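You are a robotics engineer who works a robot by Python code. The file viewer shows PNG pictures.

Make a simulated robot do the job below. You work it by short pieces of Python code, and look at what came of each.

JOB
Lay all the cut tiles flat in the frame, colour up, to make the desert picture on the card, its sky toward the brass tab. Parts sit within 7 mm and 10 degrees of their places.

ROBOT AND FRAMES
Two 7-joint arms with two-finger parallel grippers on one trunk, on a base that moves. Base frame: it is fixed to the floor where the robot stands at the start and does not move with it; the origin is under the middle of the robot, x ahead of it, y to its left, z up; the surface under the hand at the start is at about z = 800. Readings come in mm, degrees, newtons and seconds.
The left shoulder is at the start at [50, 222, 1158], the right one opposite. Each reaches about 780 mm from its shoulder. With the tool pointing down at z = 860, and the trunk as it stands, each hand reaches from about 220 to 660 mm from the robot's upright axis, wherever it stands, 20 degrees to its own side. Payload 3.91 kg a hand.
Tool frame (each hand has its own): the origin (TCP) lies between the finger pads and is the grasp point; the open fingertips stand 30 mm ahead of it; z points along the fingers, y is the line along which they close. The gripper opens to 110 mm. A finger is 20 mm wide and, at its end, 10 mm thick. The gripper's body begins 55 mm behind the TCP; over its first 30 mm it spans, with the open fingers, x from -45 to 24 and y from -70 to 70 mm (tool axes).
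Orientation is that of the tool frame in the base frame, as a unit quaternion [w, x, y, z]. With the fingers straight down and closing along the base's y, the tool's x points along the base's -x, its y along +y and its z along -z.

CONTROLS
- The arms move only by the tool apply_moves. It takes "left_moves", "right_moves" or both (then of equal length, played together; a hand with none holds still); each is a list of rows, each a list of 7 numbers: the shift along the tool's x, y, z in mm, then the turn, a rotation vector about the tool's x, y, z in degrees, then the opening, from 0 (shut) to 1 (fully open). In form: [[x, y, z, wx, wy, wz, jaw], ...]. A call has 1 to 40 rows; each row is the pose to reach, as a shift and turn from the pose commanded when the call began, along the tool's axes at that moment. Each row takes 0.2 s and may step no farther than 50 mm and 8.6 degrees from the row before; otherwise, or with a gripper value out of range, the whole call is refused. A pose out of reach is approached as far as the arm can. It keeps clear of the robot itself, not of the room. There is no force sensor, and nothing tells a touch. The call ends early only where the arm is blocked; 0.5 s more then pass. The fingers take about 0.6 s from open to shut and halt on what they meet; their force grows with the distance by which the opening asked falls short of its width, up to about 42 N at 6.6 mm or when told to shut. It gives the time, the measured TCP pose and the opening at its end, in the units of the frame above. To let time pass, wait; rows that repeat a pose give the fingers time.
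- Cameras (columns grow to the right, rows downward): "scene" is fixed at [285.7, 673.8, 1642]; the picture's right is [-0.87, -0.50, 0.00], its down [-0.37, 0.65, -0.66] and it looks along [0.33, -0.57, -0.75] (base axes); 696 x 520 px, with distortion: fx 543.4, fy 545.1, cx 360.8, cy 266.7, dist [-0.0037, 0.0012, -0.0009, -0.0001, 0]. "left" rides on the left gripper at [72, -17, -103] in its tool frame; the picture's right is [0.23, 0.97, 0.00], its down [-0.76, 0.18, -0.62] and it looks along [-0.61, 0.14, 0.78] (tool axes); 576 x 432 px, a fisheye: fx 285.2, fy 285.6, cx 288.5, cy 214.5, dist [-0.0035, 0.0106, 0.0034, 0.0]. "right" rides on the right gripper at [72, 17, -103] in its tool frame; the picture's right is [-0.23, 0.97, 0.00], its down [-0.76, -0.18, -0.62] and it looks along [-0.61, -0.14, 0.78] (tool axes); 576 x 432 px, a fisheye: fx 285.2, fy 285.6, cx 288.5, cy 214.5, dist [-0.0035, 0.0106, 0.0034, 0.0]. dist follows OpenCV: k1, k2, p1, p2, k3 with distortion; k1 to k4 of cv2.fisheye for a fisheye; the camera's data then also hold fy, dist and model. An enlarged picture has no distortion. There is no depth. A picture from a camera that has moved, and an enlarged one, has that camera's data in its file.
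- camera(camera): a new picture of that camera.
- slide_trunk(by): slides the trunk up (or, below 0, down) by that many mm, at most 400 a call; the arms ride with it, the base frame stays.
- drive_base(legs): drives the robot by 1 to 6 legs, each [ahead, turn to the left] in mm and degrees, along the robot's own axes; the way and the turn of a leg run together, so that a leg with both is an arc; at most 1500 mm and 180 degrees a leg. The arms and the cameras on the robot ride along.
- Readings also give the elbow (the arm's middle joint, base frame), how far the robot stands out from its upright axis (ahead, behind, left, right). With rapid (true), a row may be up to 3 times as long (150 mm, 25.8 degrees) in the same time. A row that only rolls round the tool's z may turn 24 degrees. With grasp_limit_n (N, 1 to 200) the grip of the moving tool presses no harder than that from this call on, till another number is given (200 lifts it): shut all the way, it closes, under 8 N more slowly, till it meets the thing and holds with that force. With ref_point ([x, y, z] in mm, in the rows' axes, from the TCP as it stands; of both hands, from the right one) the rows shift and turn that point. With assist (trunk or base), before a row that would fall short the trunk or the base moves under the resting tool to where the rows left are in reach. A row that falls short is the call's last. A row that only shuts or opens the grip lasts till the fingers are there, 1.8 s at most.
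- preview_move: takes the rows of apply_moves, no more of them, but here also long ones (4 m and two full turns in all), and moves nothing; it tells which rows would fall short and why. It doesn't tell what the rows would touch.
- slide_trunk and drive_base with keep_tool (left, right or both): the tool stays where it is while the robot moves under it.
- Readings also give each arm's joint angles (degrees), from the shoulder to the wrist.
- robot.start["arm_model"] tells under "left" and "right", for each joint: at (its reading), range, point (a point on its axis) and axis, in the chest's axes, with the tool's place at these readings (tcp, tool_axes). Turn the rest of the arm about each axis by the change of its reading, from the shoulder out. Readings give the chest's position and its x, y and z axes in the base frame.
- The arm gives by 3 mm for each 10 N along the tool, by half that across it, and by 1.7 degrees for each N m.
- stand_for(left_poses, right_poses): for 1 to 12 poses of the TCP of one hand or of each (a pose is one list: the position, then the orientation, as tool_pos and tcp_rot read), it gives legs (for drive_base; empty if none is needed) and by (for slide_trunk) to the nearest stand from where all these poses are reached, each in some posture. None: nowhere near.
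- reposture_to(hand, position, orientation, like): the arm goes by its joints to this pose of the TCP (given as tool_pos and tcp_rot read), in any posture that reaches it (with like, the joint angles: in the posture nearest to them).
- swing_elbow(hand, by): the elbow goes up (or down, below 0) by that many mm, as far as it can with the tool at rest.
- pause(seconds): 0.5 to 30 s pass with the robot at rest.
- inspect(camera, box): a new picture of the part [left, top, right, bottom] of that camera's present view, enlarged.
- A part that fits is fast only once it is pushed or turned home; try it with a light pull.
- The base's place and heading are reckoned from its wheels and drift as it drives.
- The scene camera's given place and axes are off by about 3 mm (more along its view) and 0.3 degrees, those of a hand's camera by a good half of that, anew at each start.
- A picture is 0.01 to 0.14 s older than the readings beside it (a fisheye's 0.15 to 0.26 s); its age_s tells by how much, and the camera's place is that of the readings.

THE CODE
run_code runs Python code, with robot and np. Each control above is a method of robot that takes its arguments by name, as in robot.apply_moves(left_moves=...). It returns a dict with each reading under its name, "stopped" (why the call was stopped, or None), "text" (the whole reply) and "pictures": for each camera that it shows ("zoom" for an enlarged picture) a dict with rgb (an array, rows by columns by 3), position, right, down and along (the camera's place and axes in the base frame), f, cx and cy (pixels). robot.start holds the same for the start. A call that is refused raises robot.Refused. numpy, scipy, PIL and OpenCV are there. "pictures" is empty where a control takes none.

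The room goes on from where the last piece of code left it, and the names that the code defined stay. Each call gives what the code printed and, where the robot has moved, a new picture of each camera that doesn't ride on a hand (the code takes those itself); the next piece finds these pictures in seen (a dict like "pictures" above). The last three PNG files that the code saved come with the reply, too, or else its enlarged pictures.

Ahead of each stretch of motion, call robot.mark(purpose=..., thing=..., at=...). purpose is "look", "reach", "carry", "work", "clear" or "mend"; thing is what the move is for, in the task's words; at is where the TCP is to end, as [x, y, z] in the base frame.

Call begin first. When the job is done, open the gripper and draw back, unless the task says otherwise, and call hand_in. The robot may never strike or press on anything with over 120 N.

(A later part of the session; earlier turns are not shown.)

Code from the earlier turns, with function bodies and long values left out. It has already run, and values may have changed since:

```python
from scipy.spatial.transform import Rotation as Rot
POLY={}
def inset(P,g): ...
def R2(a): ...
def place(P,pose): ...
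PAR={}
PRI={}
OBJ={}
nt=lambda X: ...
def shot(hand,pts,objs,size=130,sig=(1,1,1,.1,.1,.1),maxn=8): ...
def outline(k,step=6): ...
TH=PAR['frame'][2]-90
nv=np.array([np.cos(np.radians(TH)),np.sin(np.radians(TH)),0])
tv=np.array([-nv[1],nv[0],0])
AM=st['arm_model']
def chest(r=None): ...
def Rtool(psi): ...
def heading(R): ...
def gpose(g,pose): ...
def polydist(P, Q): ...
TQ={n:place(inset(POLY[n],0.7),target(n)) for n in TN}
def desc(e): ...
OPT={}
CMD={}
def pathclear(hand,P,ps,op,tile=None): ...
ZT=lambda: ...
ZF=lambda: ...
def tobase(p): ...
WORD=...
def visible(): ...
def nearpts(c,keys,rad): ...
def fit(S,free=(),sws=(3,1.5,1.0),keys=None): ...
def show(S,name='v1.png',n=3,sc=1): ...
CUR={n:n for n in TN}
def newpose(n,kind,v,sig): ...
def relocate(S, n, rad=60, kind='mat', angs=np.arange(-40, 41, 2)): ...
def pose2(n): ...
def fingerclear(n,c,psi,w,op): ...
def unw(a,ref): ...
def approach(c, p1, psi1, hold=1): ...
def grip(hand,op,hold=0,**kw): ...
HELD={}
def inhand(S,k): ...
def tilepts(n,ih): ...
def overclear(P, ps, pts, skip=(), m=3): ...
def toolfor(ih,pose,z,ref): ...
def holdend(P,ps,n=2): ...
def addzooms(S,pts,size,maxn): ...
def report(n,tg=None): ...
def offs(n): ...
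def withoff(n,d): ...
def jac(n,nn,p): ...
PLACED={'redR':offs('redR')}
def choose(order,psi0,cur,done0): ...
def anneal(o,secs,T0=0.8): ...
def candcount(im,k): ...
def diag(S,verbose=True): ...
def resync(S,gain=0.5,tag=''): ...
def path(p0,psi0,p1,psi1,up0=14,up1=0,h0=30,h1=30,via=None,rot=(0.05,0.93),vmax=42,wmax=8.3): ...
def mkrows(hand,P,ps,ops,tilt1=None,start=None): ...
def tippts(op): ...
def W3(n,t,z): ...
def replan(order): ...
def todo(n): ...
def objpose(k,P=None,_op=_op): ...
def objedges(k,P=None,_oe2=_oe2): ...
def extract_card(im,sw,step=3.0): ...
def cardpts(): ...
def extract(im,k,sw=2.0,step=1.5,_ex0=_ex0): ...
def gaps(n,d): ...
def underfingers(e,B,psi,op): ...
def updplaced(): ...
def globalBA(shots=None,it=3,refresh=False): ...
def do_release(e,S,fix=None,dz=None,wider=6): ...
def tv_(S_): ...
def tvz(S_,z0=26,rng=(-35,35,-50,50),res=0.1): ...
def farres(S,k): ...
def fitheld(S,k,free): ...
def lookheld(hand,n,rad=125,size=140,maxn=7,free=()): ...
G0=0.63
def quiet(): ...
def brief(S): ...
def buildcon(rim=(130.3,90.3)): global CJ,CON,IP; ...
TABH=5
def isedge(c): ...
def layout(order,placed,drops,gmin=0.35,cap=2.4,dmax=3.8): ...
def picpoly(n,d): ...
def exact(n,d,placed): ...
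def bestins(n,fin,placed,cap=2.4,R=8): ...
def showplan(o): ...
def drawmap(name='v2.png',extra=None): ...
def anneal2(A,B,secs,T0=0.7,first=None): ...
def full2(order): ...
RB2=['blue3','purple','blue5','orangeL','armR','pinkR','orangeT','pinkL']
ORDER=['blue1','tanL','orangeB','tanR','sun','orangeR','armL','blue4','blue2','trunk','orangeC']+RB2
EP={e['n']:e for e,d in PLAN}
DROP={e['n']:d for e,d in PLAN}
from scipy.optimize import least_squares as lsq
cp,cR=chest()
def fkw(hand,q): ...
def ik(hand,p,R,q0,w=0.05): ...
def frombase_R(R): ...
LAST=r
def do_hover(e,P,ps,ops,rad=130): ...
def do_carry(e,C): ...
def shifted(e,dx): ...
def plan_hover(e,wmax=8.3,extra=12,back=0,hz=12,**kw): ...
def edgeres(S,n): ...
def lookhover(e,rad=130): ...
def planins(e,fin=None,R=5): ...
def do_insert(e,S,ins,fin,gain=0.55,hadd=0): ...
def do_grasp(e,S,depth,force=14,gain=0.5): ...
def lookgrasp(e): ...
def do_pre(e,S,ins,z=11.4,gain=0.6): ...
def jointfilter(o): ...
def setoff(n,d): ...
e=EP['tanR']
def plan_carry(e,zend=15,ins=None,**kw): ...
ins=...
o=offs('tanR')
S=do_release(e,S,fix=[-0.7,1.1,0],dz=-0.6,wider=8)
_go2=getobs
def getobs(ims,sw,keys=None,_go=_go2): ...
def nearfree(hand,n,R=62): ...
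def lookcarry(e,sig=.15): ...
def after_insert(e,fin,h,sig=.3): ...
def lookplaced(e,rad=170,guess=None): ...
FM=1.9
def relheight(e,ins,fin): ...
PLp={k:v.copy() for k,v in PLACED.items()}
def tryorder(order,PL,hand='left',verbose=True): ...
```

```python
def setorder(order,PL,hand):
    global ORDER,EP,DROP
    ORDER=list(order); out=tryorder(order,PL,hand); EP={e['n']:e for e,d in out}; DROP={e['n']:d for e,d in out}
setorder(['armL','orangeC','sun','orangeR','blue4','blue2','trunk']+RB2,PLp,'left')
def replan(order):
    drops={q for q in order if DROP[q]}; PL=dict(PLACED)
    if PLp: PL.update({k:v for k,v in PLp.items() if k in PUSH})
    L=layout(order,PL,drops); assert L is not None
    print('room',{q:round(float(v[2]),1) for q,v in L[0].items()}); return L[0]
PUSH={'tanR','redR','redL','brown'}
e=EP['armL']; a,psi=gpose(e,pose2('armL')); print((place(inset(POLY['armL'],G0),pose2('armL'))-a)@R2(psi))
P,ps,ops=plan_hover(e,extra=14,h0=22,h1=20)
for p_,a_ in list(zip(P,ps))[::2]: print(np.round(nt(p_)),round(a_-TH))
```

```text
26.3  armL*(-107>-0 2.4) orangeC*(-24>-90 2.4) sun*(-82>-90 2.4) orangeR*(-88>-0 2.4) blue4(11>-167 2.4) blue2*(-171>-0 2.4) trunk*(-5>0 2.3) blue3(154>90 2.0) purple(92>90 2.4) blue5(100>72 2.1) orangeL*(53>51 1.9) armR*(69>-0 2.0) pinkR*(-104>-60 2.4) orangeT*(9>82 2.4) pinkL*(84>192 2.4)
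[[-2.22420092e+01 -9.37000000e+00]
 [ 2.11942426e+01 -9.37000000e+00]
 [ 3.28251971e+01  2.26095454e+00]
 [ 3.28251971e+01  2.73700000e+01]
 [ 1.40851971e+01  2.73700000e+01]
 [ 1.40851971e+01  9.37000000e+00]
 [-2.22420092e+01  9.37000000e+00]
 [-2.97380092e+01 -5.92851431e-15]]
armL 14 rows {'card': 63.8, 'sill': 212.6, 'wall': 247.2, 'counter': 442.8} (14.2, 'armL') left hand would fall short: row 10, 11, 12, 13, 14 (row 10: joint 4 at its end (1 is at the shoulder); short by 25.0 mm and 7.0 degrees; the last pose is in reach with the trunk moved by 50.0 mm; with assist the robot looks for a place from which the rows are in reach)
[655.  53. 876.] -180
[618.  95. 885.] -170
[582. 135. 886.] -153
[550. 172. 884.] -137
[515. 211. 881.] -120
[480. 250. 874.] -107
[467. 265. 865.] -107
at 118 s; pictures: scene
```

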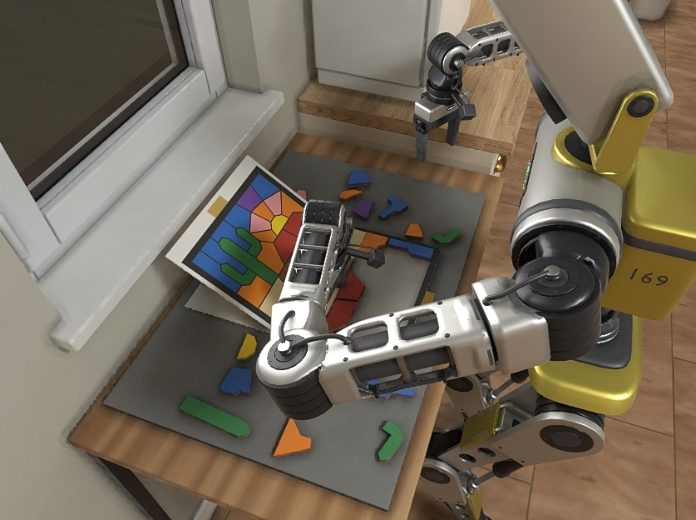

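```python
cp0,cR=chest()
def ikq(hand,p,psi,dz,q0):
    global cp
    cp=cp0+[0,0,dz]; rg=np.array(AM[hand]['range'],float); rg[3,1]=165
    R=Rtool(psi); f=lambda q:np.r_[fkw(hand,q)[0]-p,3*np.degrees(Rot.from_matrix(fkw(hand,q)[1]@R.T).as_rotvec()),0.03*(q-q0)*[1,.3,1,.1,1,1,.02]]
    s=lsq(f,np.clip(q0,rg[:,0]+1,rg[:,1]-1),bounds=(rg[:,0],rg[:,1])); return s.x,np.linalg.norm(s.fun[:3])
for n in['armL','blue2','armR','pinkR','trunk']:
    e_=EP[n]; a_,psi_=gpose(e_,pose2(n)); h=e_['hand']
    for dz in(0,50,65,75):
        out=[]
        for z in(848,866,885):
            q,er=ikq(h,np.r_[a_,z],psi_,dz,np.array([65,60,-80,110,-105,85,e_['j'][0]*(1 if h=='left' else -1)])); out.append('%s %.0f'%(q.round(0).astype(int).tolist(),er))
        print(n,dz,*out)
```

```text
armL 0 [53, 89, -92, 146, -125, 70, -43] 0 [55, 91, -90, 149, -121, 72, -44] 0 [58, 93, -88, 151, -116, 74, -45] 0
armL 50 [47, 83, -96, 139, -134, 65, -40] 0 [49, 85, -95, 142, -131, 66, -41] 0 [51, 88, -93, 145, -127, 68, -42] 0
armL 65 [45, 81, -97, 137, -136, 63, -39] 0 [47, 84, -96, 140, -133, 65, -40] 0 [49, 86, -95, 143, -130, 67, -41] 0
armL 75 [44, 80, -97, 135, -137, 62, -39] 0 [46, 82, -96, 138, -135, 64, -40] 0 [48, 85, -95, 141, -132, 66, -41] 0
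blue2 0 [56, 63, -90, 142, -123, 84, -90] 0 [59, 64, -88, 144, -119, 86, -90] 0 [61, 64, -86, 146, -115, 88, -89] 0
blue2 50 [51, 61, -94, 135, -131, 78, -91] 0 [53, 62, -92, 138, -128, 80, -91] 0 [55, 62, -91, 140, -125, 83, -91] 0
blue2 65 [49, 60, -95, 133, -133, 77, -92] 0 [51, 61, -93, 136, -131, 79, -91] 0 [53, 62, -92, 138, -128, 81, -91] 0
blue2 75 [48, 59, -95, 131, -134, 75, -92] 0 [50, 60, -94, 134, -132, 78, -91] 0 [52, 61, -93, 137, -129, 80, -91] 0
armR 0 [55, 63, -92, 146, -126, 85, 16] 0 [57, 63, -90, 148, -122, 87, 17] 0 [60, 64, -88, 150, -118, 89, 17] 0
armR 50 [49, 61, -96, 139, -135, 79, 15] 0 [51, 61, -94, 141, -132, 82, 15] 0 [53, 62, -93, 144, -129, 84, 16] 0
armR 65 [48, 60, -97, 136, -137, 78, 15] 0 [49, 61, -96, 139, -134, 80, 15] 0 [52, 62, -94, 142, -131, 82, 16] 0
armR 75 [47, 59, -97, 135, -138, 76, 15] 0 [48, 60, -96, 138, -136, 79, 15] 0 [50, 61, -95, 140, -133, 81, 15] 0
pinkR 0 [71, 25, -78, 57, -107, 84, 135] 0 [72, 25, -78, 59, -106, 86, 136] 0 [74, 26, -77, 60, -105, 88, 137] 0
pinkR 50 [67, 21, -79, 50, -108, 78, 132] 0 [68, 23, -79, 53, -107, 80, 133] 0 [70, 24, -78, 55, -107, 82, 135] 0
pinkR 65 [66, 20, -79, 47, -108, 76, 131] 0 [67, 22, -79, 50, -108, 78, 132] 0 [69, 23, -79, 53, -107, 80, 134] 0
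pinkR 75 [65, 19, -79, 45, -108, 75, 130] 0 [66, 21, -79, 49, -108, 77, 132] 0 [68, 22, -79, 52, -108, 79, 133] 0
trunk 0 [65, 54, -77, 82, -103, 81, 23] 0 [67, 55, -77, 84, -102, 83, 23] 0 [69, 56, -76, 85, -101, 85, 24] 0
trunk 50 [61, 51, -79, 77, -105, 75, 21] 0 [63, 52, -78, 79, -104, 77, 22] 0 [64, 53, -78, 81, -104, 79, 22] 0
trunk 65 [60, 50, -79, 75, -106, 73, 21] 0 [61, 51, -79, 78, -105, 75, 21] 0 [63, 53, -78, 80, -104, 77, 22] 0
trunk 75 [59, 49, -79, 74, -106, 72, 20] 0 [60, 51, -79, 76, -105, 74, 21] 0 [62, 52, -78, 79, -105, 76, 22] 0
at 118 s; pictures: none, as the robot has not moved
```

```python
robot.mark(purpose='clear',thing=WORD['tanR'],at=tobase(CMD['left']['p']+[0,0,65]))
z_=LAST['chest position'][2]; r=robot.slide_trunk(by=65); LAST=r; print(r['stopped'],r['chest position'][2]-z_,r['left_tool_pos'],r['right_tool_pos'],r['t'])
for h in CMD: CMD[h]['p']=CMD[h]['p']+[0,0,65]
```

```text
None 61.09999999999991 [638.2, 162.6, 924.8] [616.6, -251.0, 1019.5] 119.6
at 120 s; pictures: scene
```

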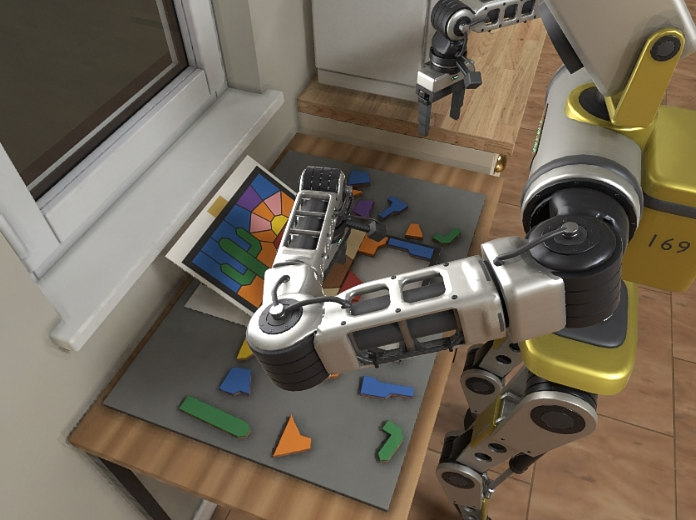

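```python
def lookframe(hand,sig=.3,R=150,maxn=7,size=130):
    c=CMD[hand]; keys=visible(); fr=[CUR[q] for q in PLACED if np.linalg.norm(pose2(q)[:2]-c['p'][:2])<R]
    for k in fr: PRI[k]=(PAR[k].copy(),np.array([sig,sig,sig]))
    S=shot(hand,np.concatenate([outline(k,4) for k in fr]),keys,size=size,maxn=maxn,sig=(1.5,1.5,1.5,.15,.15,.15)); S['cmd']=dict(c)
    addzooms(S,nearpts(c['p'],keys,200),150,3); addzooms(S,cardpts(),150,2); fit(S,fr); S['diag']=diag(S); updplaced(); return S
S=lookframe('left',R=120); resync(S,0.6,'trunk'); print({k:v.round(2) for k,v in PLACED.items()}); brief(S)
e=EP['armL']; P,ps,ops=plan_hover(e,extra=14,up0=0,h0=-nv*30+tv*30,h1=14,hz=11)
for p_,a_ in list(zip(P,ps))[::2]: print(np.round(nt(p_)),round(a_-TH))
```

```text
n 2333 med|r| 0.069 frac>0.5 0.02
sh49 true-read [-0.24  1.04  0.33  0.04 -0.08 -0.05] true-cmd [-0.52  0.07 -1.15] [ 0.49 -0.01  0.04] sd [0.05 0.04 0.03 0.01 0.02 0.01]
  seen ['sun', 'orangeC', 'blue2', 'pinkL', 'redR', 'brown', 'redL', 'tanL', 'orangeB', 'tanR'] POOR {'orangeB': 0.46}
  moved? brown [-0.41 -0.1  -0.12] [-0.96 -0.38 -0.1 ]
  moved? redL [-2.21  1.54 -0.57] [-2.59  1.59 -0.56]
{'redR': array([0.09, 1.63, 0.13]), 'brown': array([-0.96, -0.38, -0.1 ]), 'redL': array([-2.59,  1.59, -0.56]), 'blue1': array([-1.29,  0.8 , -0.11]), 'tanL': array([-0.07, -0.9 , -0.2 ]), 'orangeB': array([-1.  , -1.88, -0.15]), 'tanR': array([-1.1 ,  0.45, -0.18])}
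armL 14 rows {'card': 102.5, 'sill': 225.9, 'wall': 256.1, 'counter': 452.9} (13.0, 'armL') every row is in reach
[646.  62. 926.] -180
[609. 103. 918.] -167
[576. 141. 908.] -151
[544. 176. 899.] -135
[511. 214. 887.] -119
[480. 251. 874.] -107
[467. 265. 864.] -107
at 120 s; pictures: scene, v1.png
```

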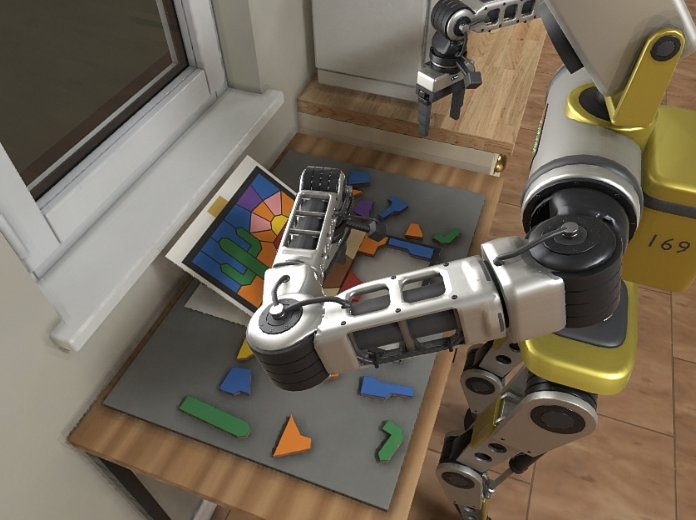

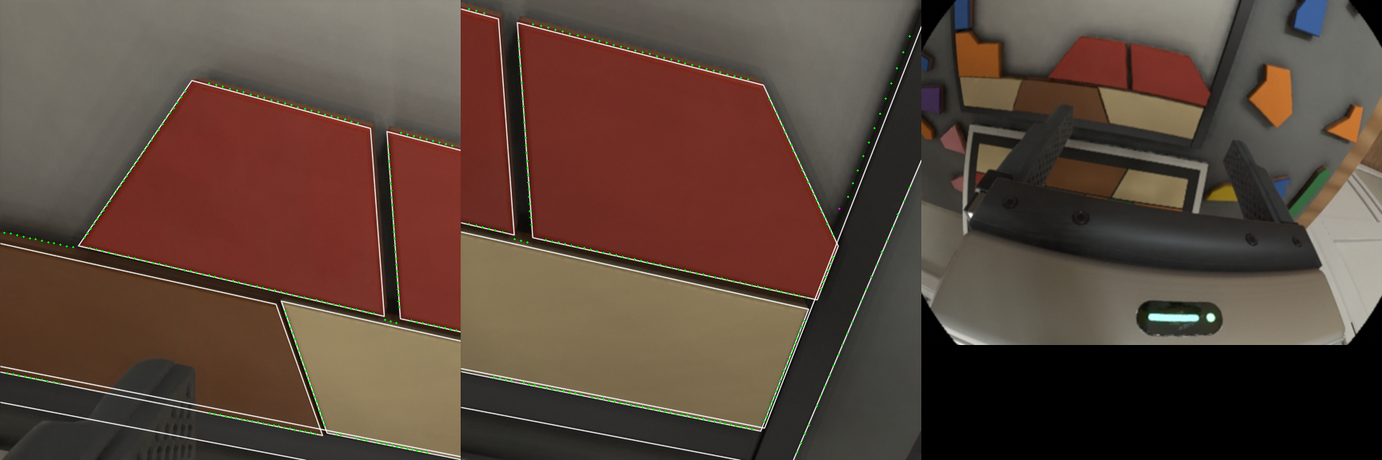

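```python
assert e['hok']; S=do_hover(e,P,ps,ops); print(S['ok'])
if S['ok']:
    S=do_grasp(e,S,3.9); C=plan_carry(e,up0=14,h0=np.array([0,0,20.])+nv*10)
brief(S)
```

```text
run left 14 rows t=122.8 stop=None read-cmd [ 1.   0.3 -1.3] [-0.08  0.09  0.12] op 50.7 j [47.0, 83.2, -95.4, 139.7, -132.9, 65.1, -40.1] chest z 1224.3
["left joints allow a turn about the tool's z of: [130.0, -210.0]"]
n 211 med|r| 0.027 frac>0.5 0.00
sh50 true-read [-0.13  0.87 -0.78 -0.06 -0.12 -0.01] true-cmd [ 0.4  -0.98 -1.35] [-0.01 -0.06  0.34] sd [0.14 0.1  0.11 0.09 0.1  0.06]
  seen ['blue2', 'armL']  
tile change [-0.07 -0.23 -0.  ] match 1.00
True
finger room {} move [ -0.3   0.3 -14.2] -0.2
run left 7 rows t=126.5 stop=None read-cmd [ 0.4 -0.1 -0.8] [ 0.08  0.08 -0.2 ] op 18.1 j [45.5, 81.7, -96.2, 137.5, -134.8, 63.8, -39.8] chest z 1224.3
["left joints allow a turn about the tool's z of: [130.0, -210.0]"]
n 127 med|r| 0.010 frac>0.5 0.00
sh51 true-read [ 0.93  0.48  0.12 -0.05 -0.09  0.14] true-cmd [ 0.29 -0.29  0.23] [0.06 0.05 0.09] sd [0.13 0.1  0.13 0.1  0.11 0.07]
  seen ['blue2', 'armL']  
depth 3.7 opening 18.1 width 18.6 tile moved [ 0.23 -0.02  0.12] match 1.00
room {'armL': 2.4, 'orangeC': 2.4, 'sun': 2.4, 'orangeR': 2.4, 'blue4': 2.4, 'blue2': 2.4, 'trunk': 2.3, 'blue3': 1.9, 'purple': 2.4, 'blue5': 2.4, 'orangeL': 2.4, 'armR': 2.0, 'pinkR': 2.4, 'orangeT': 2.4, 'pinkL': 2.4}
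armL 19 rows {'card': 107.2, 'sill': 235.9, 'wall': 272.9, 'counter': 283.0} (14.3, 'blue2') every row is in reach tilt [-0.06  0.04  0.  ] ins [-0.1 -0.7 -0. ]
at 127 s; pictures: scene, v1.png
```

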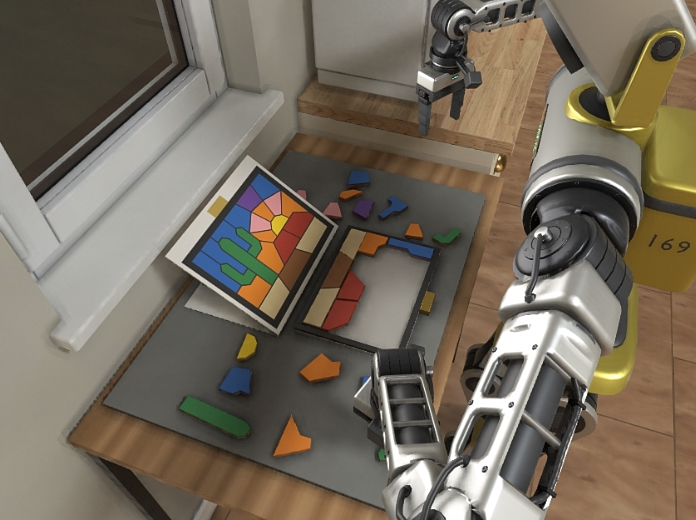

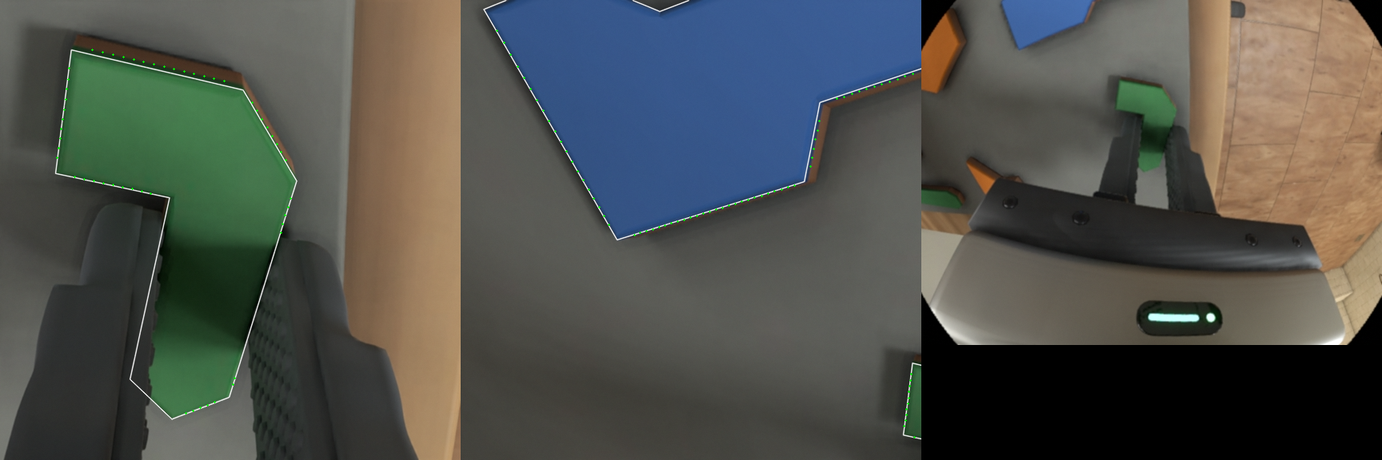

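```python
S=do_carry(e,C); show(S,sc=0.6); ins,fin=planins(e); print({k:v.round(2) for k,v in PLACED.items()})
```

```text
run left 19 rows t=130.5 stop=None read-cmd [-3.  -0.2 -2.2] [-0.07  0.18 -0.59] op 18.1 j [50.6, -4.0, -82.1, 86.9, -129.9, 96.6, 84.9] chest z 1226.9
["left joints allow a turn about the tool's z of: [270.0, -100.0]"]
n 1006 med|r| 0.055 frac>0.5 0.01
sh52 true-read [ 1.36  0.02 -0.19  0.06  0.13 -0.27] true-cmd [-1.89  0.11 -1.15] [-0.07  0.27 -0.18] sd [0.04 0.05 0.04 0.02 0.03 0.01]
  no slip (0.11)
  seen ['purple', 'blue3', 'redR', 'brown', 'redL', 'tanL', 'orangeB', 'tanR', 'armL'] POOR {'tanL': 0.26, 'tanR': 0.68}
armL off (picture x,y) [0.28 1.26] turn -0.18 worst corner 1.35 bottom above floor 13.69..14.00
room {'armL': 2.4, 'orangeC': 2.4, 'sun': 2.4, 'orangeR': 2.4, 'blue4': 2.4, 'blue2': 2.4, 'trunk': 2.3, 'blue3': 1.9, 'purple': 2.4, 'blue5': 2.4, 'orangeL': 2.4, 'armR': 2.0, 'pinkR': 2.4, 'orangeT': 2.4, 'pinkL': 2.4}
final [-1.  -2.4 -0. ] {'rim': 20.2, 'blue1': 1.7, 'orangeB': 0.8} LP ins [-0.2 -0.8 -0. ] best ins [-0.2 -0.8  0. ] {'rim': 21.0, 'blue1': 2.4, 'orangeB': 2.4} path 0.8
{'redR': array([0.09, 1.63, 0.13]), 'brown': array([-0.96, -0.38, -0.1 ]), 'redL': array([-2.59,  1.59, -0.56]), 'blue1': array([-1.36,  0.8 , -0.14]), 'tanL': array([-0.15, -0.89, -0.19]), 'orangeB': array([-1.04, -1.92, -0.16]), 'tanR': array([-1.1 ,  0.45, -0.18])}
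at 131 s; pictures: scene, v1.png
```

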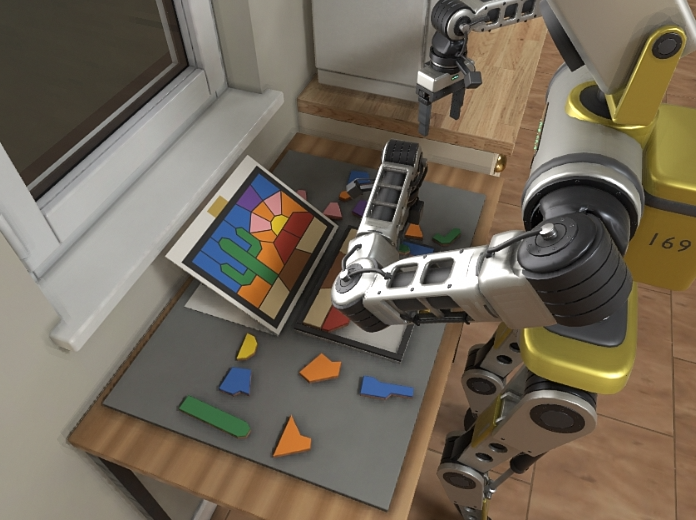

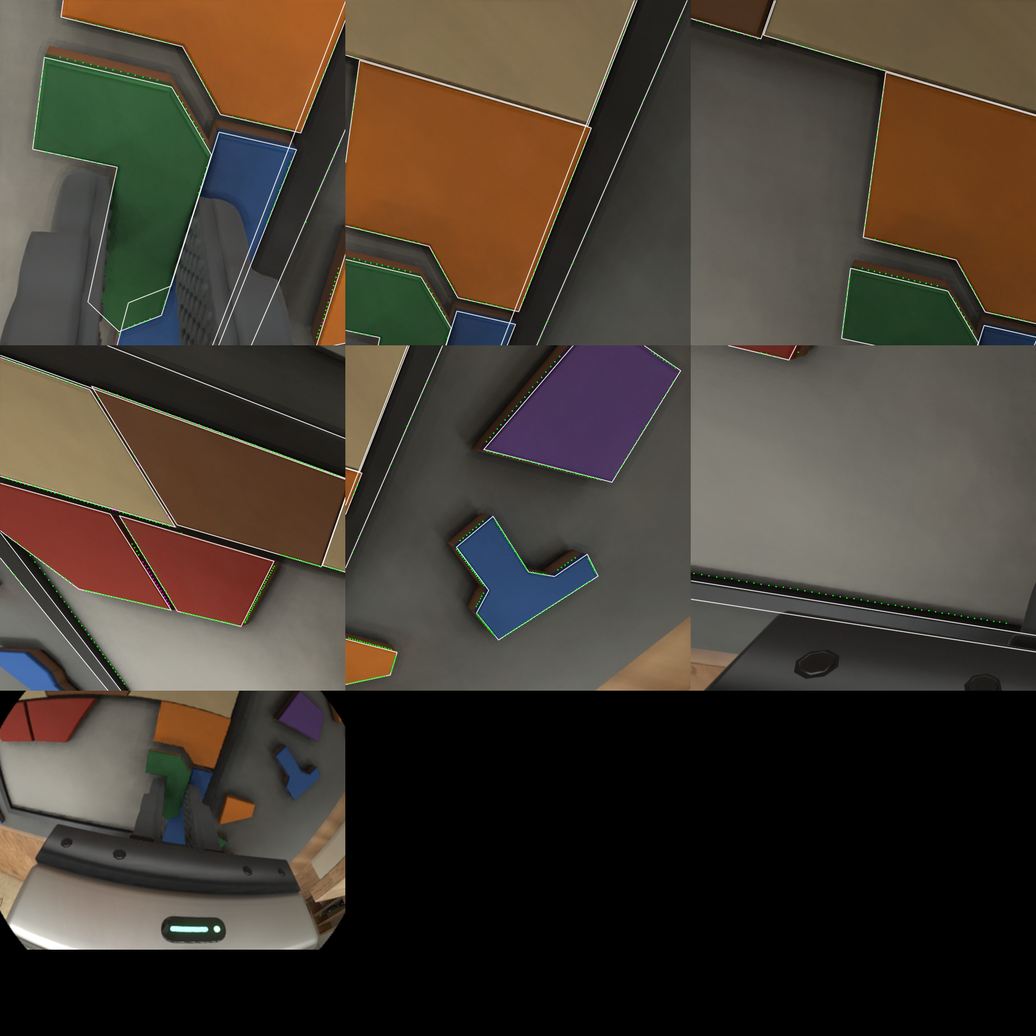

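```python
ins=np.array([1.2,0.3,0]); fin=np.array([-2.0,-2.7,0]); print(exact('armL',ins,PLACED),exact('armL',fin,PLACED))
assert min(exact('armL',ins,PLACED).values())>2.6
S=do_insert(e,S,ins,fin+[-0.3,-0.3,0],gain=0.55); brief(S)
```

```text
{'rim': 22.38000000000001, 'blue1': 3.2219817812453453, 'orangeB': 3.5046421571950037} {'rim': 19.180000000000007, 'blue1': 0.6562160332015345, 'orangeB': -0.028997048180220534}
insert [1.2 0.3 0. ] {'rim': 22.4, 'blue1': 3.2, 'orangeB': 3.5} final [-2.3 -3.   0. ] height 5.6 ['blue1']
run left 9 rows t=132.9 stop=None read-cmd [-1.9 -1.7  1.2] [-0.07  0.18 -0.14] op 18.1 j [50.3, -4.6, -82.4, 84.8, -130.4, 95.3, 84.5] chest z 1226.9
["left joints allow a turn about the tool's z of: [270.0, -100.0]"]
n 1300 med|r| 0.073 frac>0.5 0.06
sh53 true-read [ 0.76  0.98 -0.64  0.02  0.04  0.02] true-cmd [-0.95 -0.53  0.87] [-0.05  0.24  0.  ] sd [0.03 0.04 0.04 0.02 0.03 0.01]
  no slip (0.14)
  seen ['purple', 'blue3', 'redR', 'brown', 'redL', 'tanL', 'orangeB', 'tanR', 'armL'] POOR {'tanL': 0.45}
armL off (picture x,y) [-2.67 -1.82] turn 0.00 worst corner 3.23 bottom above floor 6.31..6.58
error to aim [-0.37  1.18  0.  ] gaps {'rim': 18.5, 'blue1': -0.0, 'orangeB': 0.2}
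at 133 s; pictures: scene, v1.png
```

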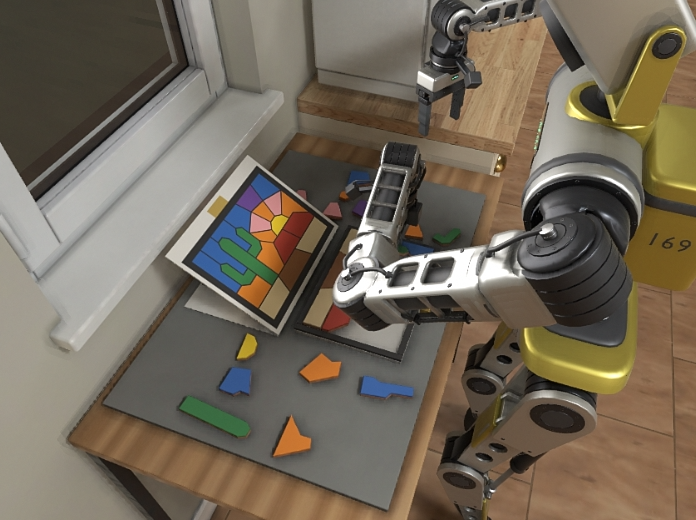

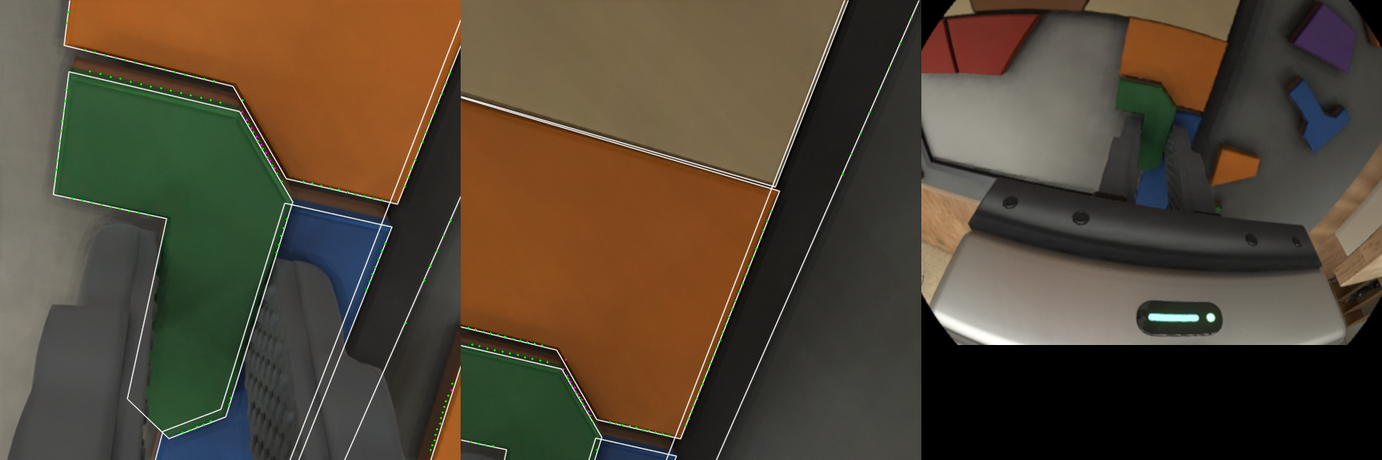

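```python
S=do_release(e,S,fix=[-1.9,-2.4,0],dz=-0.5); brief(S)
e=EP['orangeC']; print(desc(e)); a,psi=gpose(e,pose2('orangeC')); print(((place(inset(POLY['orangeC'],G0),pose2('orangeC'))-a)@R2(psi)).round(1))
for o_ in OPT['orangeC'][:2]: print(desc(o_))
```

```text
run left 5 rows t=134.2 stop=None read-cmd [-0.2 -0.3 -0. ] [-0.04  0.   -0.25] op 25.1 j [50.3, -4.5, -82.4, 84.7, -130.3, 95.2, 84.2] chest z 1226.9
["left joints allow a turn about the tool's z of: [270.0, -100.0]"]
n 1398 med|r| 0.061 frac>0.5 0.02
sh54 true-read [ 0.89 -0.36 -0.04  0.12 -0.03  0.01] true-cmd [ 0.7  -0.29  0.49] [-0.05  0.09 -0.03] sd [0.02 0.04 0.03 0.01 0.02 0.01]
  seen ['purple', 'blue3', 'orangeT', 'redR', 'brown', 'redL', 'tanL', 'orangeB', 'tanR', 'armL'] POOR {'tanL': 0.53}
armL off (picture x,y) [-2.24 -2.32] turn 0.46 worst corner 3.47 bottom above floor -0.01..-0.00
  moved? orangeB [-1.04 -2.06 -0.28] [-1.03 -1.98  0.21]
gaps {'rim': 18.7, 'blue1': 0.1, 'orangeB': 0.3} match 1.00
orangeC a90 f-1 par w53 off6 psi -24>-90 j 41>-5 D346 cl {} near {} nb ['armR', 'brown', 'redL']
[[ 16.   26.4]
 [ -9.   26.4]
 [-36.6 -15. ]
 [-21.2 -38. ]
 [ -9.6 -26.4]
 [ 16.  -26.4]]
orangeC a90 f-1 par w53 off6 psi -24>-90 j 41>-5 D346 cl {} near {} nb ['armR', 'brown', 'redL']
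orangeC a90 f-1 par w53 off7 psi -24>-90 j 41>-5 D347 cl {} near {} nb ['armR', 'brown']
at 134 s; pictures: scene, v1.png
```

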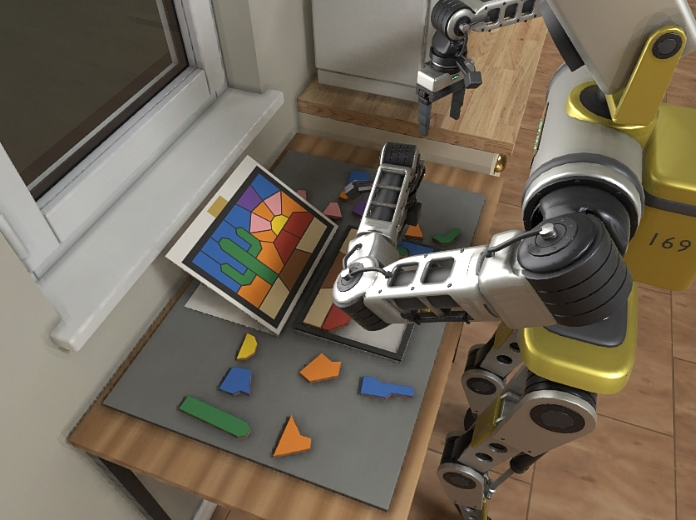

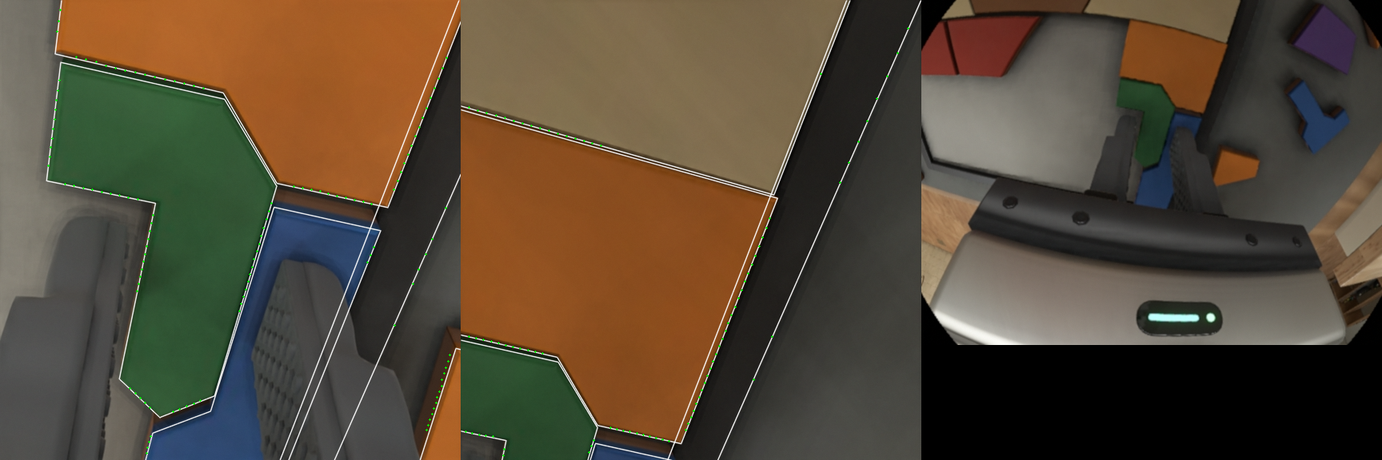

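```python
e=shifted(OPT['orangeC'][0],3); EP['orangeC']=e; print(desc(e))
P,ps,ops=plan_hover(e,extra=14)
assert e['hok']; S=do_hover(e,P,ps,ops); print(S['ok'],LAST['left_opening'])
if S['ok']:
    S=do_grasp(e,S,4.0)
brief(S)
```

```text
orangeC a90 f-1 par w53 off9 psi -24>-90 j 44>-4 D369 cl {} near {} nb ['armR', 'brown']
orangeC 12 rows {'card': 85.3, 'sill': 182.4, 'wall': 219.4, 'counter': 281.7} (12.0, 'orangeC') every row is in reach
run left 12 rows t=136.9 stop=None read-cmd [ 1.   0.8 -0.3] [-0.37 -0.19  0.03] op 66.1 j [51.4, 50.1, -77.5, 111.7, -119.0, 82.3, 36.8] chest z 1226.9
["left joints allow a turn about the tool's z of: [220.0, -170.0]"]
n 542 med|r| 0.056 frac>0.5 0.03
sh55 true-read [ 1.69 -0.21  0.1   0.05  0.15  0.09] true-cmd [0.91 0.69 0.6 ] [-0.17  0.03  0.22] sd [0.09 0.07 0.07 0.03 0.05 0.04]
  seen ['orangeC', 'redR', 'tanR']  
tile change [-0.08 -0.17  0.02] match 1.00
True 66.1
finger room {} move [ -0.5  -0.5 -16.3] -0.1
run left 7 rows t=139.9 stop=None read-cmd [ 0.1  0.8 -1.1] [-0.02 -0.11 -0.33] op 52.2 j [49.9, 49.2, -78.4, 109.8, -120.8, 80.5, 36.2] chest z 1226.9
["left joints allow a turn about the tool's z of: [220.0, -170.0]"]
n 436 med|r| 0.052 frac>0.5 0.03
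sh56 true-read [ 1.19 -0.62 -0.77 -0.01  0.22 -0.04] true-cmd [ 0.48 -0.29 -0.02] [-0.07  0.23 -0.23] sd [0.1  0.07 0.23 0.08 0.09 0.04]
  seen ['redR', 'tanR', 'orangeC'] POOR {'tanR': 0.47}
depth 4.0 opening 52.2 width 52.6 tile moved [-0.37 -0.22 -0.2 ] match 1.00
at 140 s; pictures: scene, v1.png
```

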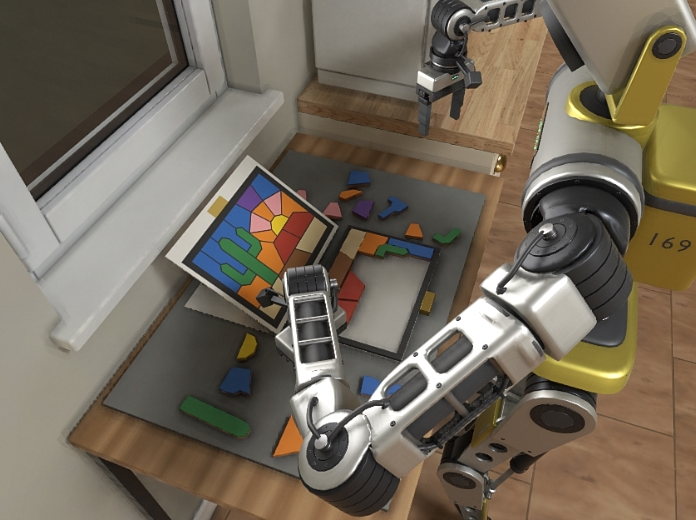

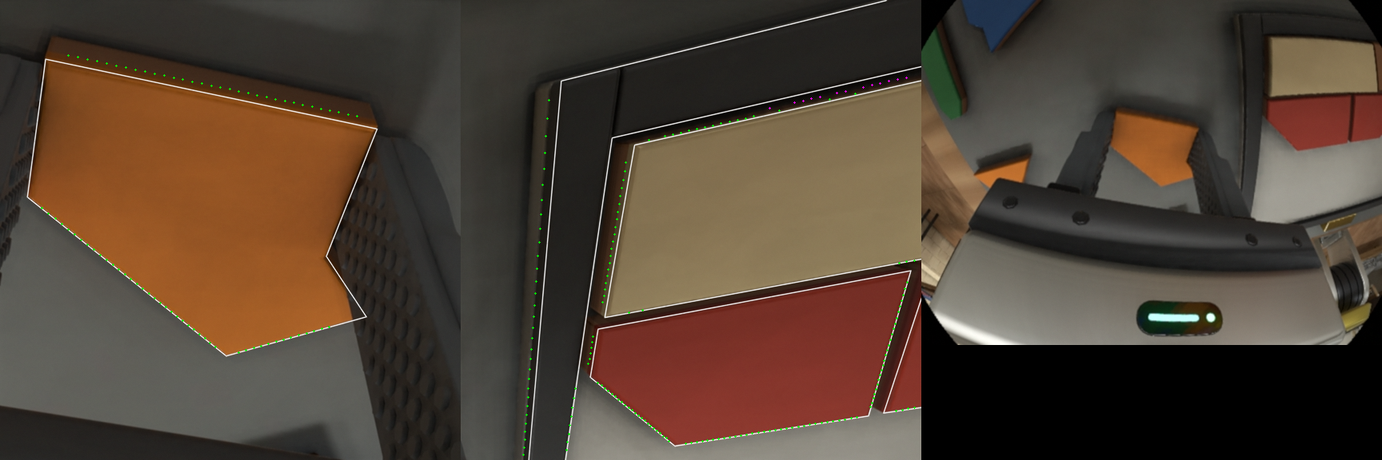

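```python
rest=[q for q in ORDER if q not in PLACED and q!='orangeC']
for x in(-0.5,0,0.5,1.0):
    PL=dict(PLACED); PL.update(tanR=np.array([-0.9,-0.4,0]),redR=np.array([.2,-0.9,0]),redL=np.array([x-0.6,-0.9,0]),brown=np.array([-0.9,-0.5,0]),orangeC=np.array([x,-1.1,0]))
    print(x,end=' '); tryorder(rest,PL)
ins=np.array([-6.5,2.6,0]); print(exact('orangeC',ins,PLACED)); C=plan_carry(e,ins=ins)
```

```text
-0.5 25.6  sun*(-82>-90 2.4) orangeR*(-88>-0 2.4) blue4(11>-167 2.4) blue2*(-171>-0 2.3) trunk*(-5>0 1.5) blue3(154>90 1.9) purple(92>90 2.4) blue5(100>72 2.2) orangeL*(53>51 2.3) armR*(69>-0 2.0) pinkR*(-104>-60 2.4) orangeT*(9>82 2.4) pinkL*(84>192 2.4)
0 24.3  sun*(-82>-90 2.4) orangeR*(-88>-0 2.4) blue4(11>-167 2.4) blue2*(-171>-0 2.3) trunk*(-5>0 1.7) blue3(154>90 1.9) purple(92>90 2.4) blue5(100>72 2.2) orangeL*(53>51 2.1) armR*(69>-0 2.0) pinkR*(-104>-60 2.4) orangeT*(9>82 2.4) pinkL*(84>192 2.4)
0.5 23.4  sun*(-82>-90 2.4) orangeR*(-88>-0 2.4) blue4(11>-167 2.4) blue2*(-171>-0 2.3) trunk*(-5>0 2.0) blue3(154>90 1.9) purple(92>90 2.4) blue5(100>72 2.2) orangeL*(53>51 1.9) armR*(69>-0 2.0) pinkR*(-104>-60 2.4) orangeT*(9>82 2.4) pinkL*(84>192 2.3)
1.0 23.3  sun*(-82>-90 2.4) orangeR*(-88>-0 2.4) blue4(11>-167 2.4) blue2*(-171>-0 2.3) trunk*(-5>0 2.2) blue3(154>90 1.9) purple(92>90 2.4) blue5(100>72 2.2) orangeL*(53>51 1.8) armR*(69>-0 2.0) pinkR*(-104>-60 2.4) orangeT*(9>82 2.4) pinkL*(84>192 2.3)
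{'rim': 39.779999999999994, 'brown': 4.1752906164100665, 'redL': 4.697258413734764, 'tanL': 4.9331537087819655}
orangeC 13 rows {'card': 67.6, 'sill': 182.3, 'wall': 219.3, 'counter': 306.5} (10.1, 'redL') every row is in reach tilt [0.18 0.16 0.  ] ins [-6.5  2.6  0. ]
at 140 s; pictures: scene
```

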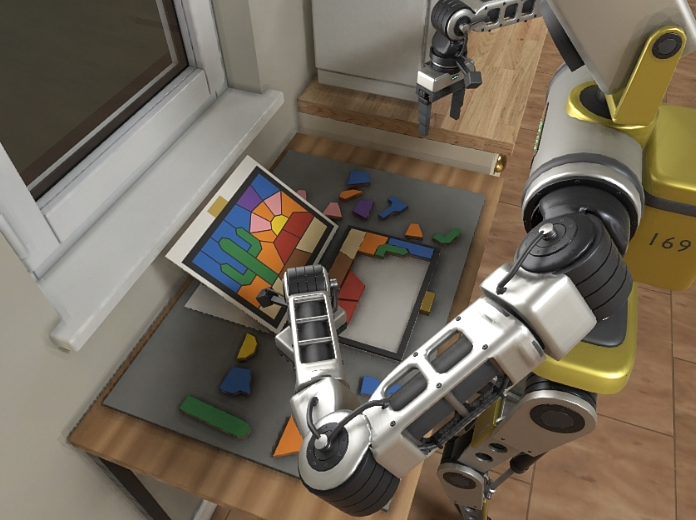

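```python
ins=np.array([-5.6,2.0,0]); C=plan_carry(e,ins=ins); S=do_carry(e,C); print(exact('orangeC',ins,PLACED))
if min(exact('orangeC',ins,PLACED).values())>2.8 and not np.any(S['slip']):
    S=do_insert(e,S,ins,[0.9,-1.3,0],gain=0.55)
show(S,sc=0.6); print({k:v.round(2) for k,v in PLACED.items()})
```

```text
orangeC 13 rows {'card': 67.0, 'sill': 182.3, 'wall': 219.3, 'counter': 307.3} (8.7, 'redL') every row is in reach tilt [0.18 0.16 0.  ] ins [-5.6  2.   0. ]
run left 13 rows t=142.6 stop=None read-cmd [-0.6  0.1 -1.1] [-0.01 -0.31 -0.16] op 52.2 j [61.5, 7.7, -89.7, 91.5, -118.6, 87.6, -5.9] chest z 1226.9
["left joints allow a turn about the tool's z of: [170.0, -210.0]"]
n 1132 med|r| 0.059 frac>0.5 0.00
sh57 true-read [ 0.14 -0.48 -0.47 -0.02 -0.02 -0.05] true-cmd [-0.79  0.11  0.02] [ 0.07 -0.42 -0.02] sd [0.04 0.04 0.03 0.02 0.03 0.01]
  no slip (0.10)
  seen ['orangeT', 'armR', 'brown', 'redL', 'blue1', 'tanL', 'orangeB', 'armL', 'orangeC'] POOR {'tanL': 0.59}
orangeC off (picture x,y) [-5.36  2.48] turn -0.02 worst corner 5.92 bottom above floor 14.74..15.22
{'rim': 39.17999999999999, 'brown': 3.5696215660533, 'redL': 3.638480071715735, 'tanL': 4.388876671170885}
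insert [-5.6  2.   0. ] {'rim': 39.2, 'brown': 3.6, 'redL': 3.6, 'tanL': 4.4} final [ 0.9 -1.3  0. ] height 5.9 ['brown', 'tanL']
run left 11 rows t=145.4 stop=None read-cmd [-1.4 -0.8 -1. ] [-0.01 -0.31  0.01] op 52.2 j [60.9, 8.4, -90.1, 90.6, -119.1, 86.2, -7.0] chest z 1226.9
["left joints allow a turn about the tool's z of: [170.0, -210.0]"]
n 1048 med|r| 0.058 frac>0.5 0.02
sh58 true-read [ 0.55 -0.66  0.21 -0.03 -0.14 -0.05] true-cmd [ 0.05 -1.6  -0.02] [ 0.04 -0.39  0.01] sd [0.05 0.04 0.03 0.02 0.03 0.01]
  no slip (0.13)
  seen ['orangeT', 'armR', 'brown', 'redL', 'blue1', 'tanL', 'orangeB', 'armL', 'orangeC'] POOR {'tanL': 0.67}
orangeC off (picture x,y) [-0.7  -1.32] turn 0.01 worst corner 1.50 bottom above floor 5.59..6.04
  moved? redL [-2.59  1.6  -0.52] [-2.59  0.56  0.05]
error to aim [-1.6  -0.02  0.01] gaps {'rim': 35.9, 'brown': 0.2, 'redL': -1.3, 'tanL': 3.1}
{'redR': array([0.09, 1.63, 0.13]), 'brown': array([-0.96, -0.38, -0.14]), 'redL': array([-2.59,  0.56,  0.05]), 'blue1': array([-1.32,  0.8 , -0.16]), 'tanL': array([-0.1 , -0.94, -0.17]), 'orangeB': array([-0.93, -1.84,  0.  ]), 'tanR': array([-1.1 ,  0.45, -0.18]), 'armL': array([-2.19, -2.14,  0.39])}
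at 145 s; pictures: scene, v1.png
```

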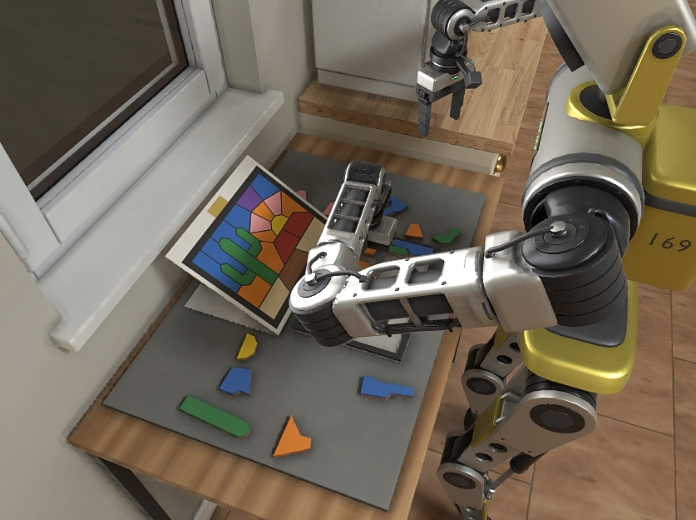

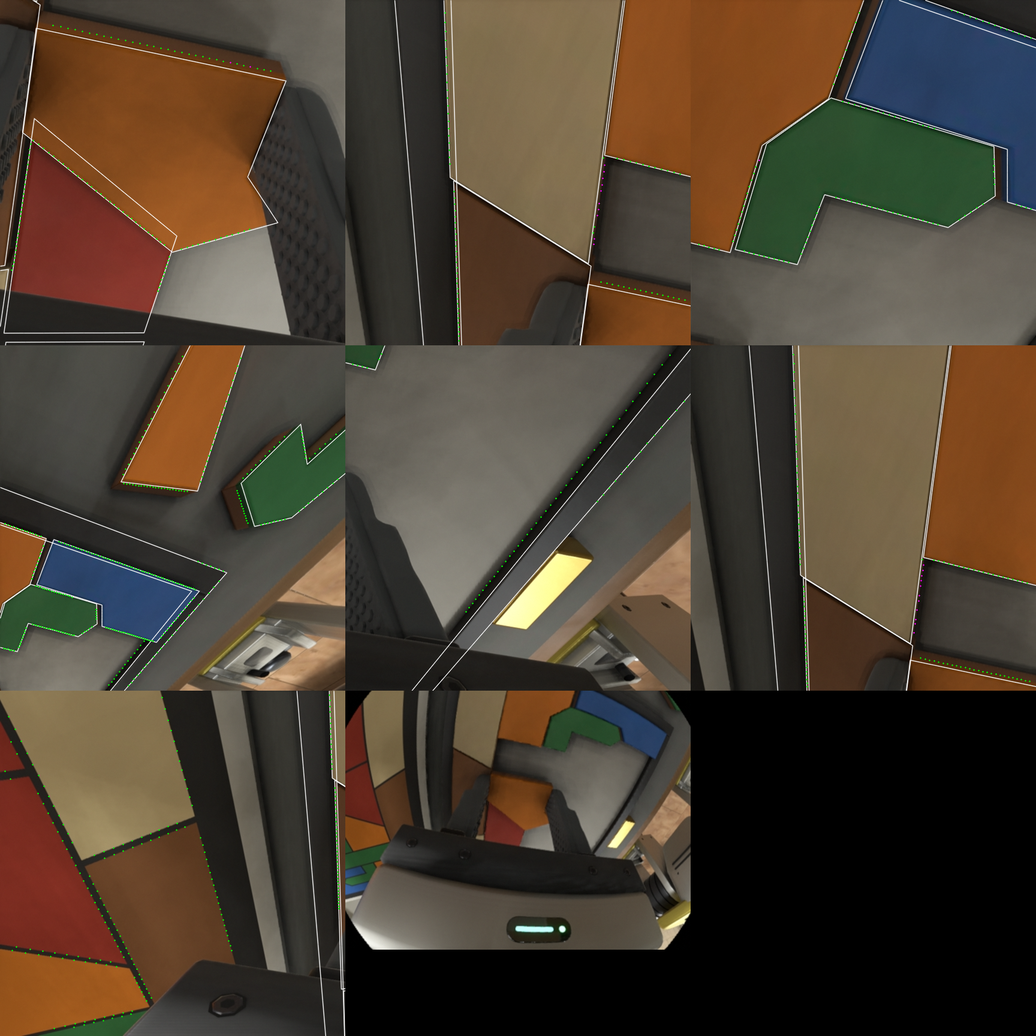

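```python
setoff('redL',[0.0,0.3,0]); S=do_release(e,S,fix=[0.8,-1.0,0],dz=0); brief(S); print({k:v.round(2) for k,v in PLACED.items()})
e=EP['sun']; print(desc(e)); a,psi=gpose(e,pose2('sun')); print(((place(inset(POLY['sun'],G0),pose2('sun'))-a)@R2(psi)).round(1))
P,ps,ops=plan_hover(e,via=[W3(620,150,920),W3(700,260,905)],extra=14,h1=tv*14+np.array([0,0,20.]))
for p_,a_,o_ in list(zip(P,ps,ops))[::2]: print(np.round(nt(p_)),round(a_-TH),pathclear('left',[p_],[a_],o_))
print(pathclear('left',[np.r_[a,ZT()+25]],[psi],40))
```

```text
run left 5 rows t=146.7 stop=None read-cmd [ 0.1  0.7 -1.1] [-0.02 -0.18 -0.  ] op 58.1 j [60.9, 8.7, -90.1, 90.9, -119.1, 86.1, -7.0] chest z 1226.9
["left joints allow a turn about the tool's z of: [170.0, -210.0]"]
n 1421 med|r| 0.055 frac>0.5 0.02
sh59 true-read [ 1.18 -1.26 -1.05  0.01 -0.11 -0.1 ] true-cmd [ 0.45  0.33 -0.17] [-0.01 -0.15  0.04] sd [0.04 0.03 0.03 0.02 0.02 0.01]
  seen ['orangeT', 'armR', 'brown', 'redL', 'blue1', 'tanL', 'orangeB', 'armL', 'orangeC']  
orangeC off (picture x,y) [ 0.1  -1.23] turn 0.35 worst corner 1.39 bottom above floor -0.00..0.00
  moved? brown [-0.96 -0.38 -0.14] [-0.57 -0.73  0.2 ]
  moved? redL [-0.   0.3  0. ] [ 0.   -0.22  0.17]
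gaps {'rim': 35.8, 'brown': 0.8, 'redL': 0.6, 'tanL': 3.9} match 1.00
{'redR': array([0.09, 1.63, 0.13]), 'brown': array([-0.57, -0.73,  0.2 ]), 'redL': array([ 0.  , -0.22,  0.17]), 'blue1': array([-1.32,  0.8 , -0.16]), 'tanL': array([-0.02, -0.94, -0.29]), 'orangeB': array([-0.96, -1.85, -0.09]), 'tanR': array([-1.1 ,  0.45, -0.18]), 'armL': array([-2.18, -2.15,  0.38]), 'orangeC': array([ 0.1 , -1.23,  0.35])}
sun a90 f1 par w25 off0 psi -82>-90 j -41>-2 D471 cl {} near {} nb ['orangeT', 'pinkL', 'pinkR', 'redL', 'redR']
[[-27.2  12.6]
 [-22.5  -3. ]
 [ -8.8 -12.6]
 [  8.8 -12.6]
 [ 22.5  -3. ]
 [ 27.2  12.6]]
sun 12 rows {'card': 30.6, 'sill': 102.6, 'wall': 139.6, 'counter': 315.3} (21.4, 'sun') every row is in reach
[627. -56. 877.] -90 {'card': 63.8, 'sill': 238.3, 'wall': 275.3, 'counter': 315.3}
[631.  16. 898.] -89 {'card': 72.2, 'sill': 233.1, 'wall': 270.1, 'counter': 390.0}
[649.  96. 904.] -86 {'card': 68.5, 'sill': 215.0, 'wall': 252.0, 'counter': 470.0}
[684. 171. 902.] -84 {'card': 56.4, 'sill': 178.5, 'wall': 215.5, 'counter': 542.4}
[749. 193. 879.] -82 {'card': 50.1, 'sill': 113.4, 'wall': 150.4, 'counter': 560.4}
[760. 178. 865.] -82 {'card': 30.6, 'sill': 102.6, 'wall': 139.6, 'counter': 543.8}
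{'card': 28.4, 'sill': 103.3, 'wall': 139.6, 'counter': 542.1}
at 147 s; pictures: scene, v1.png
```

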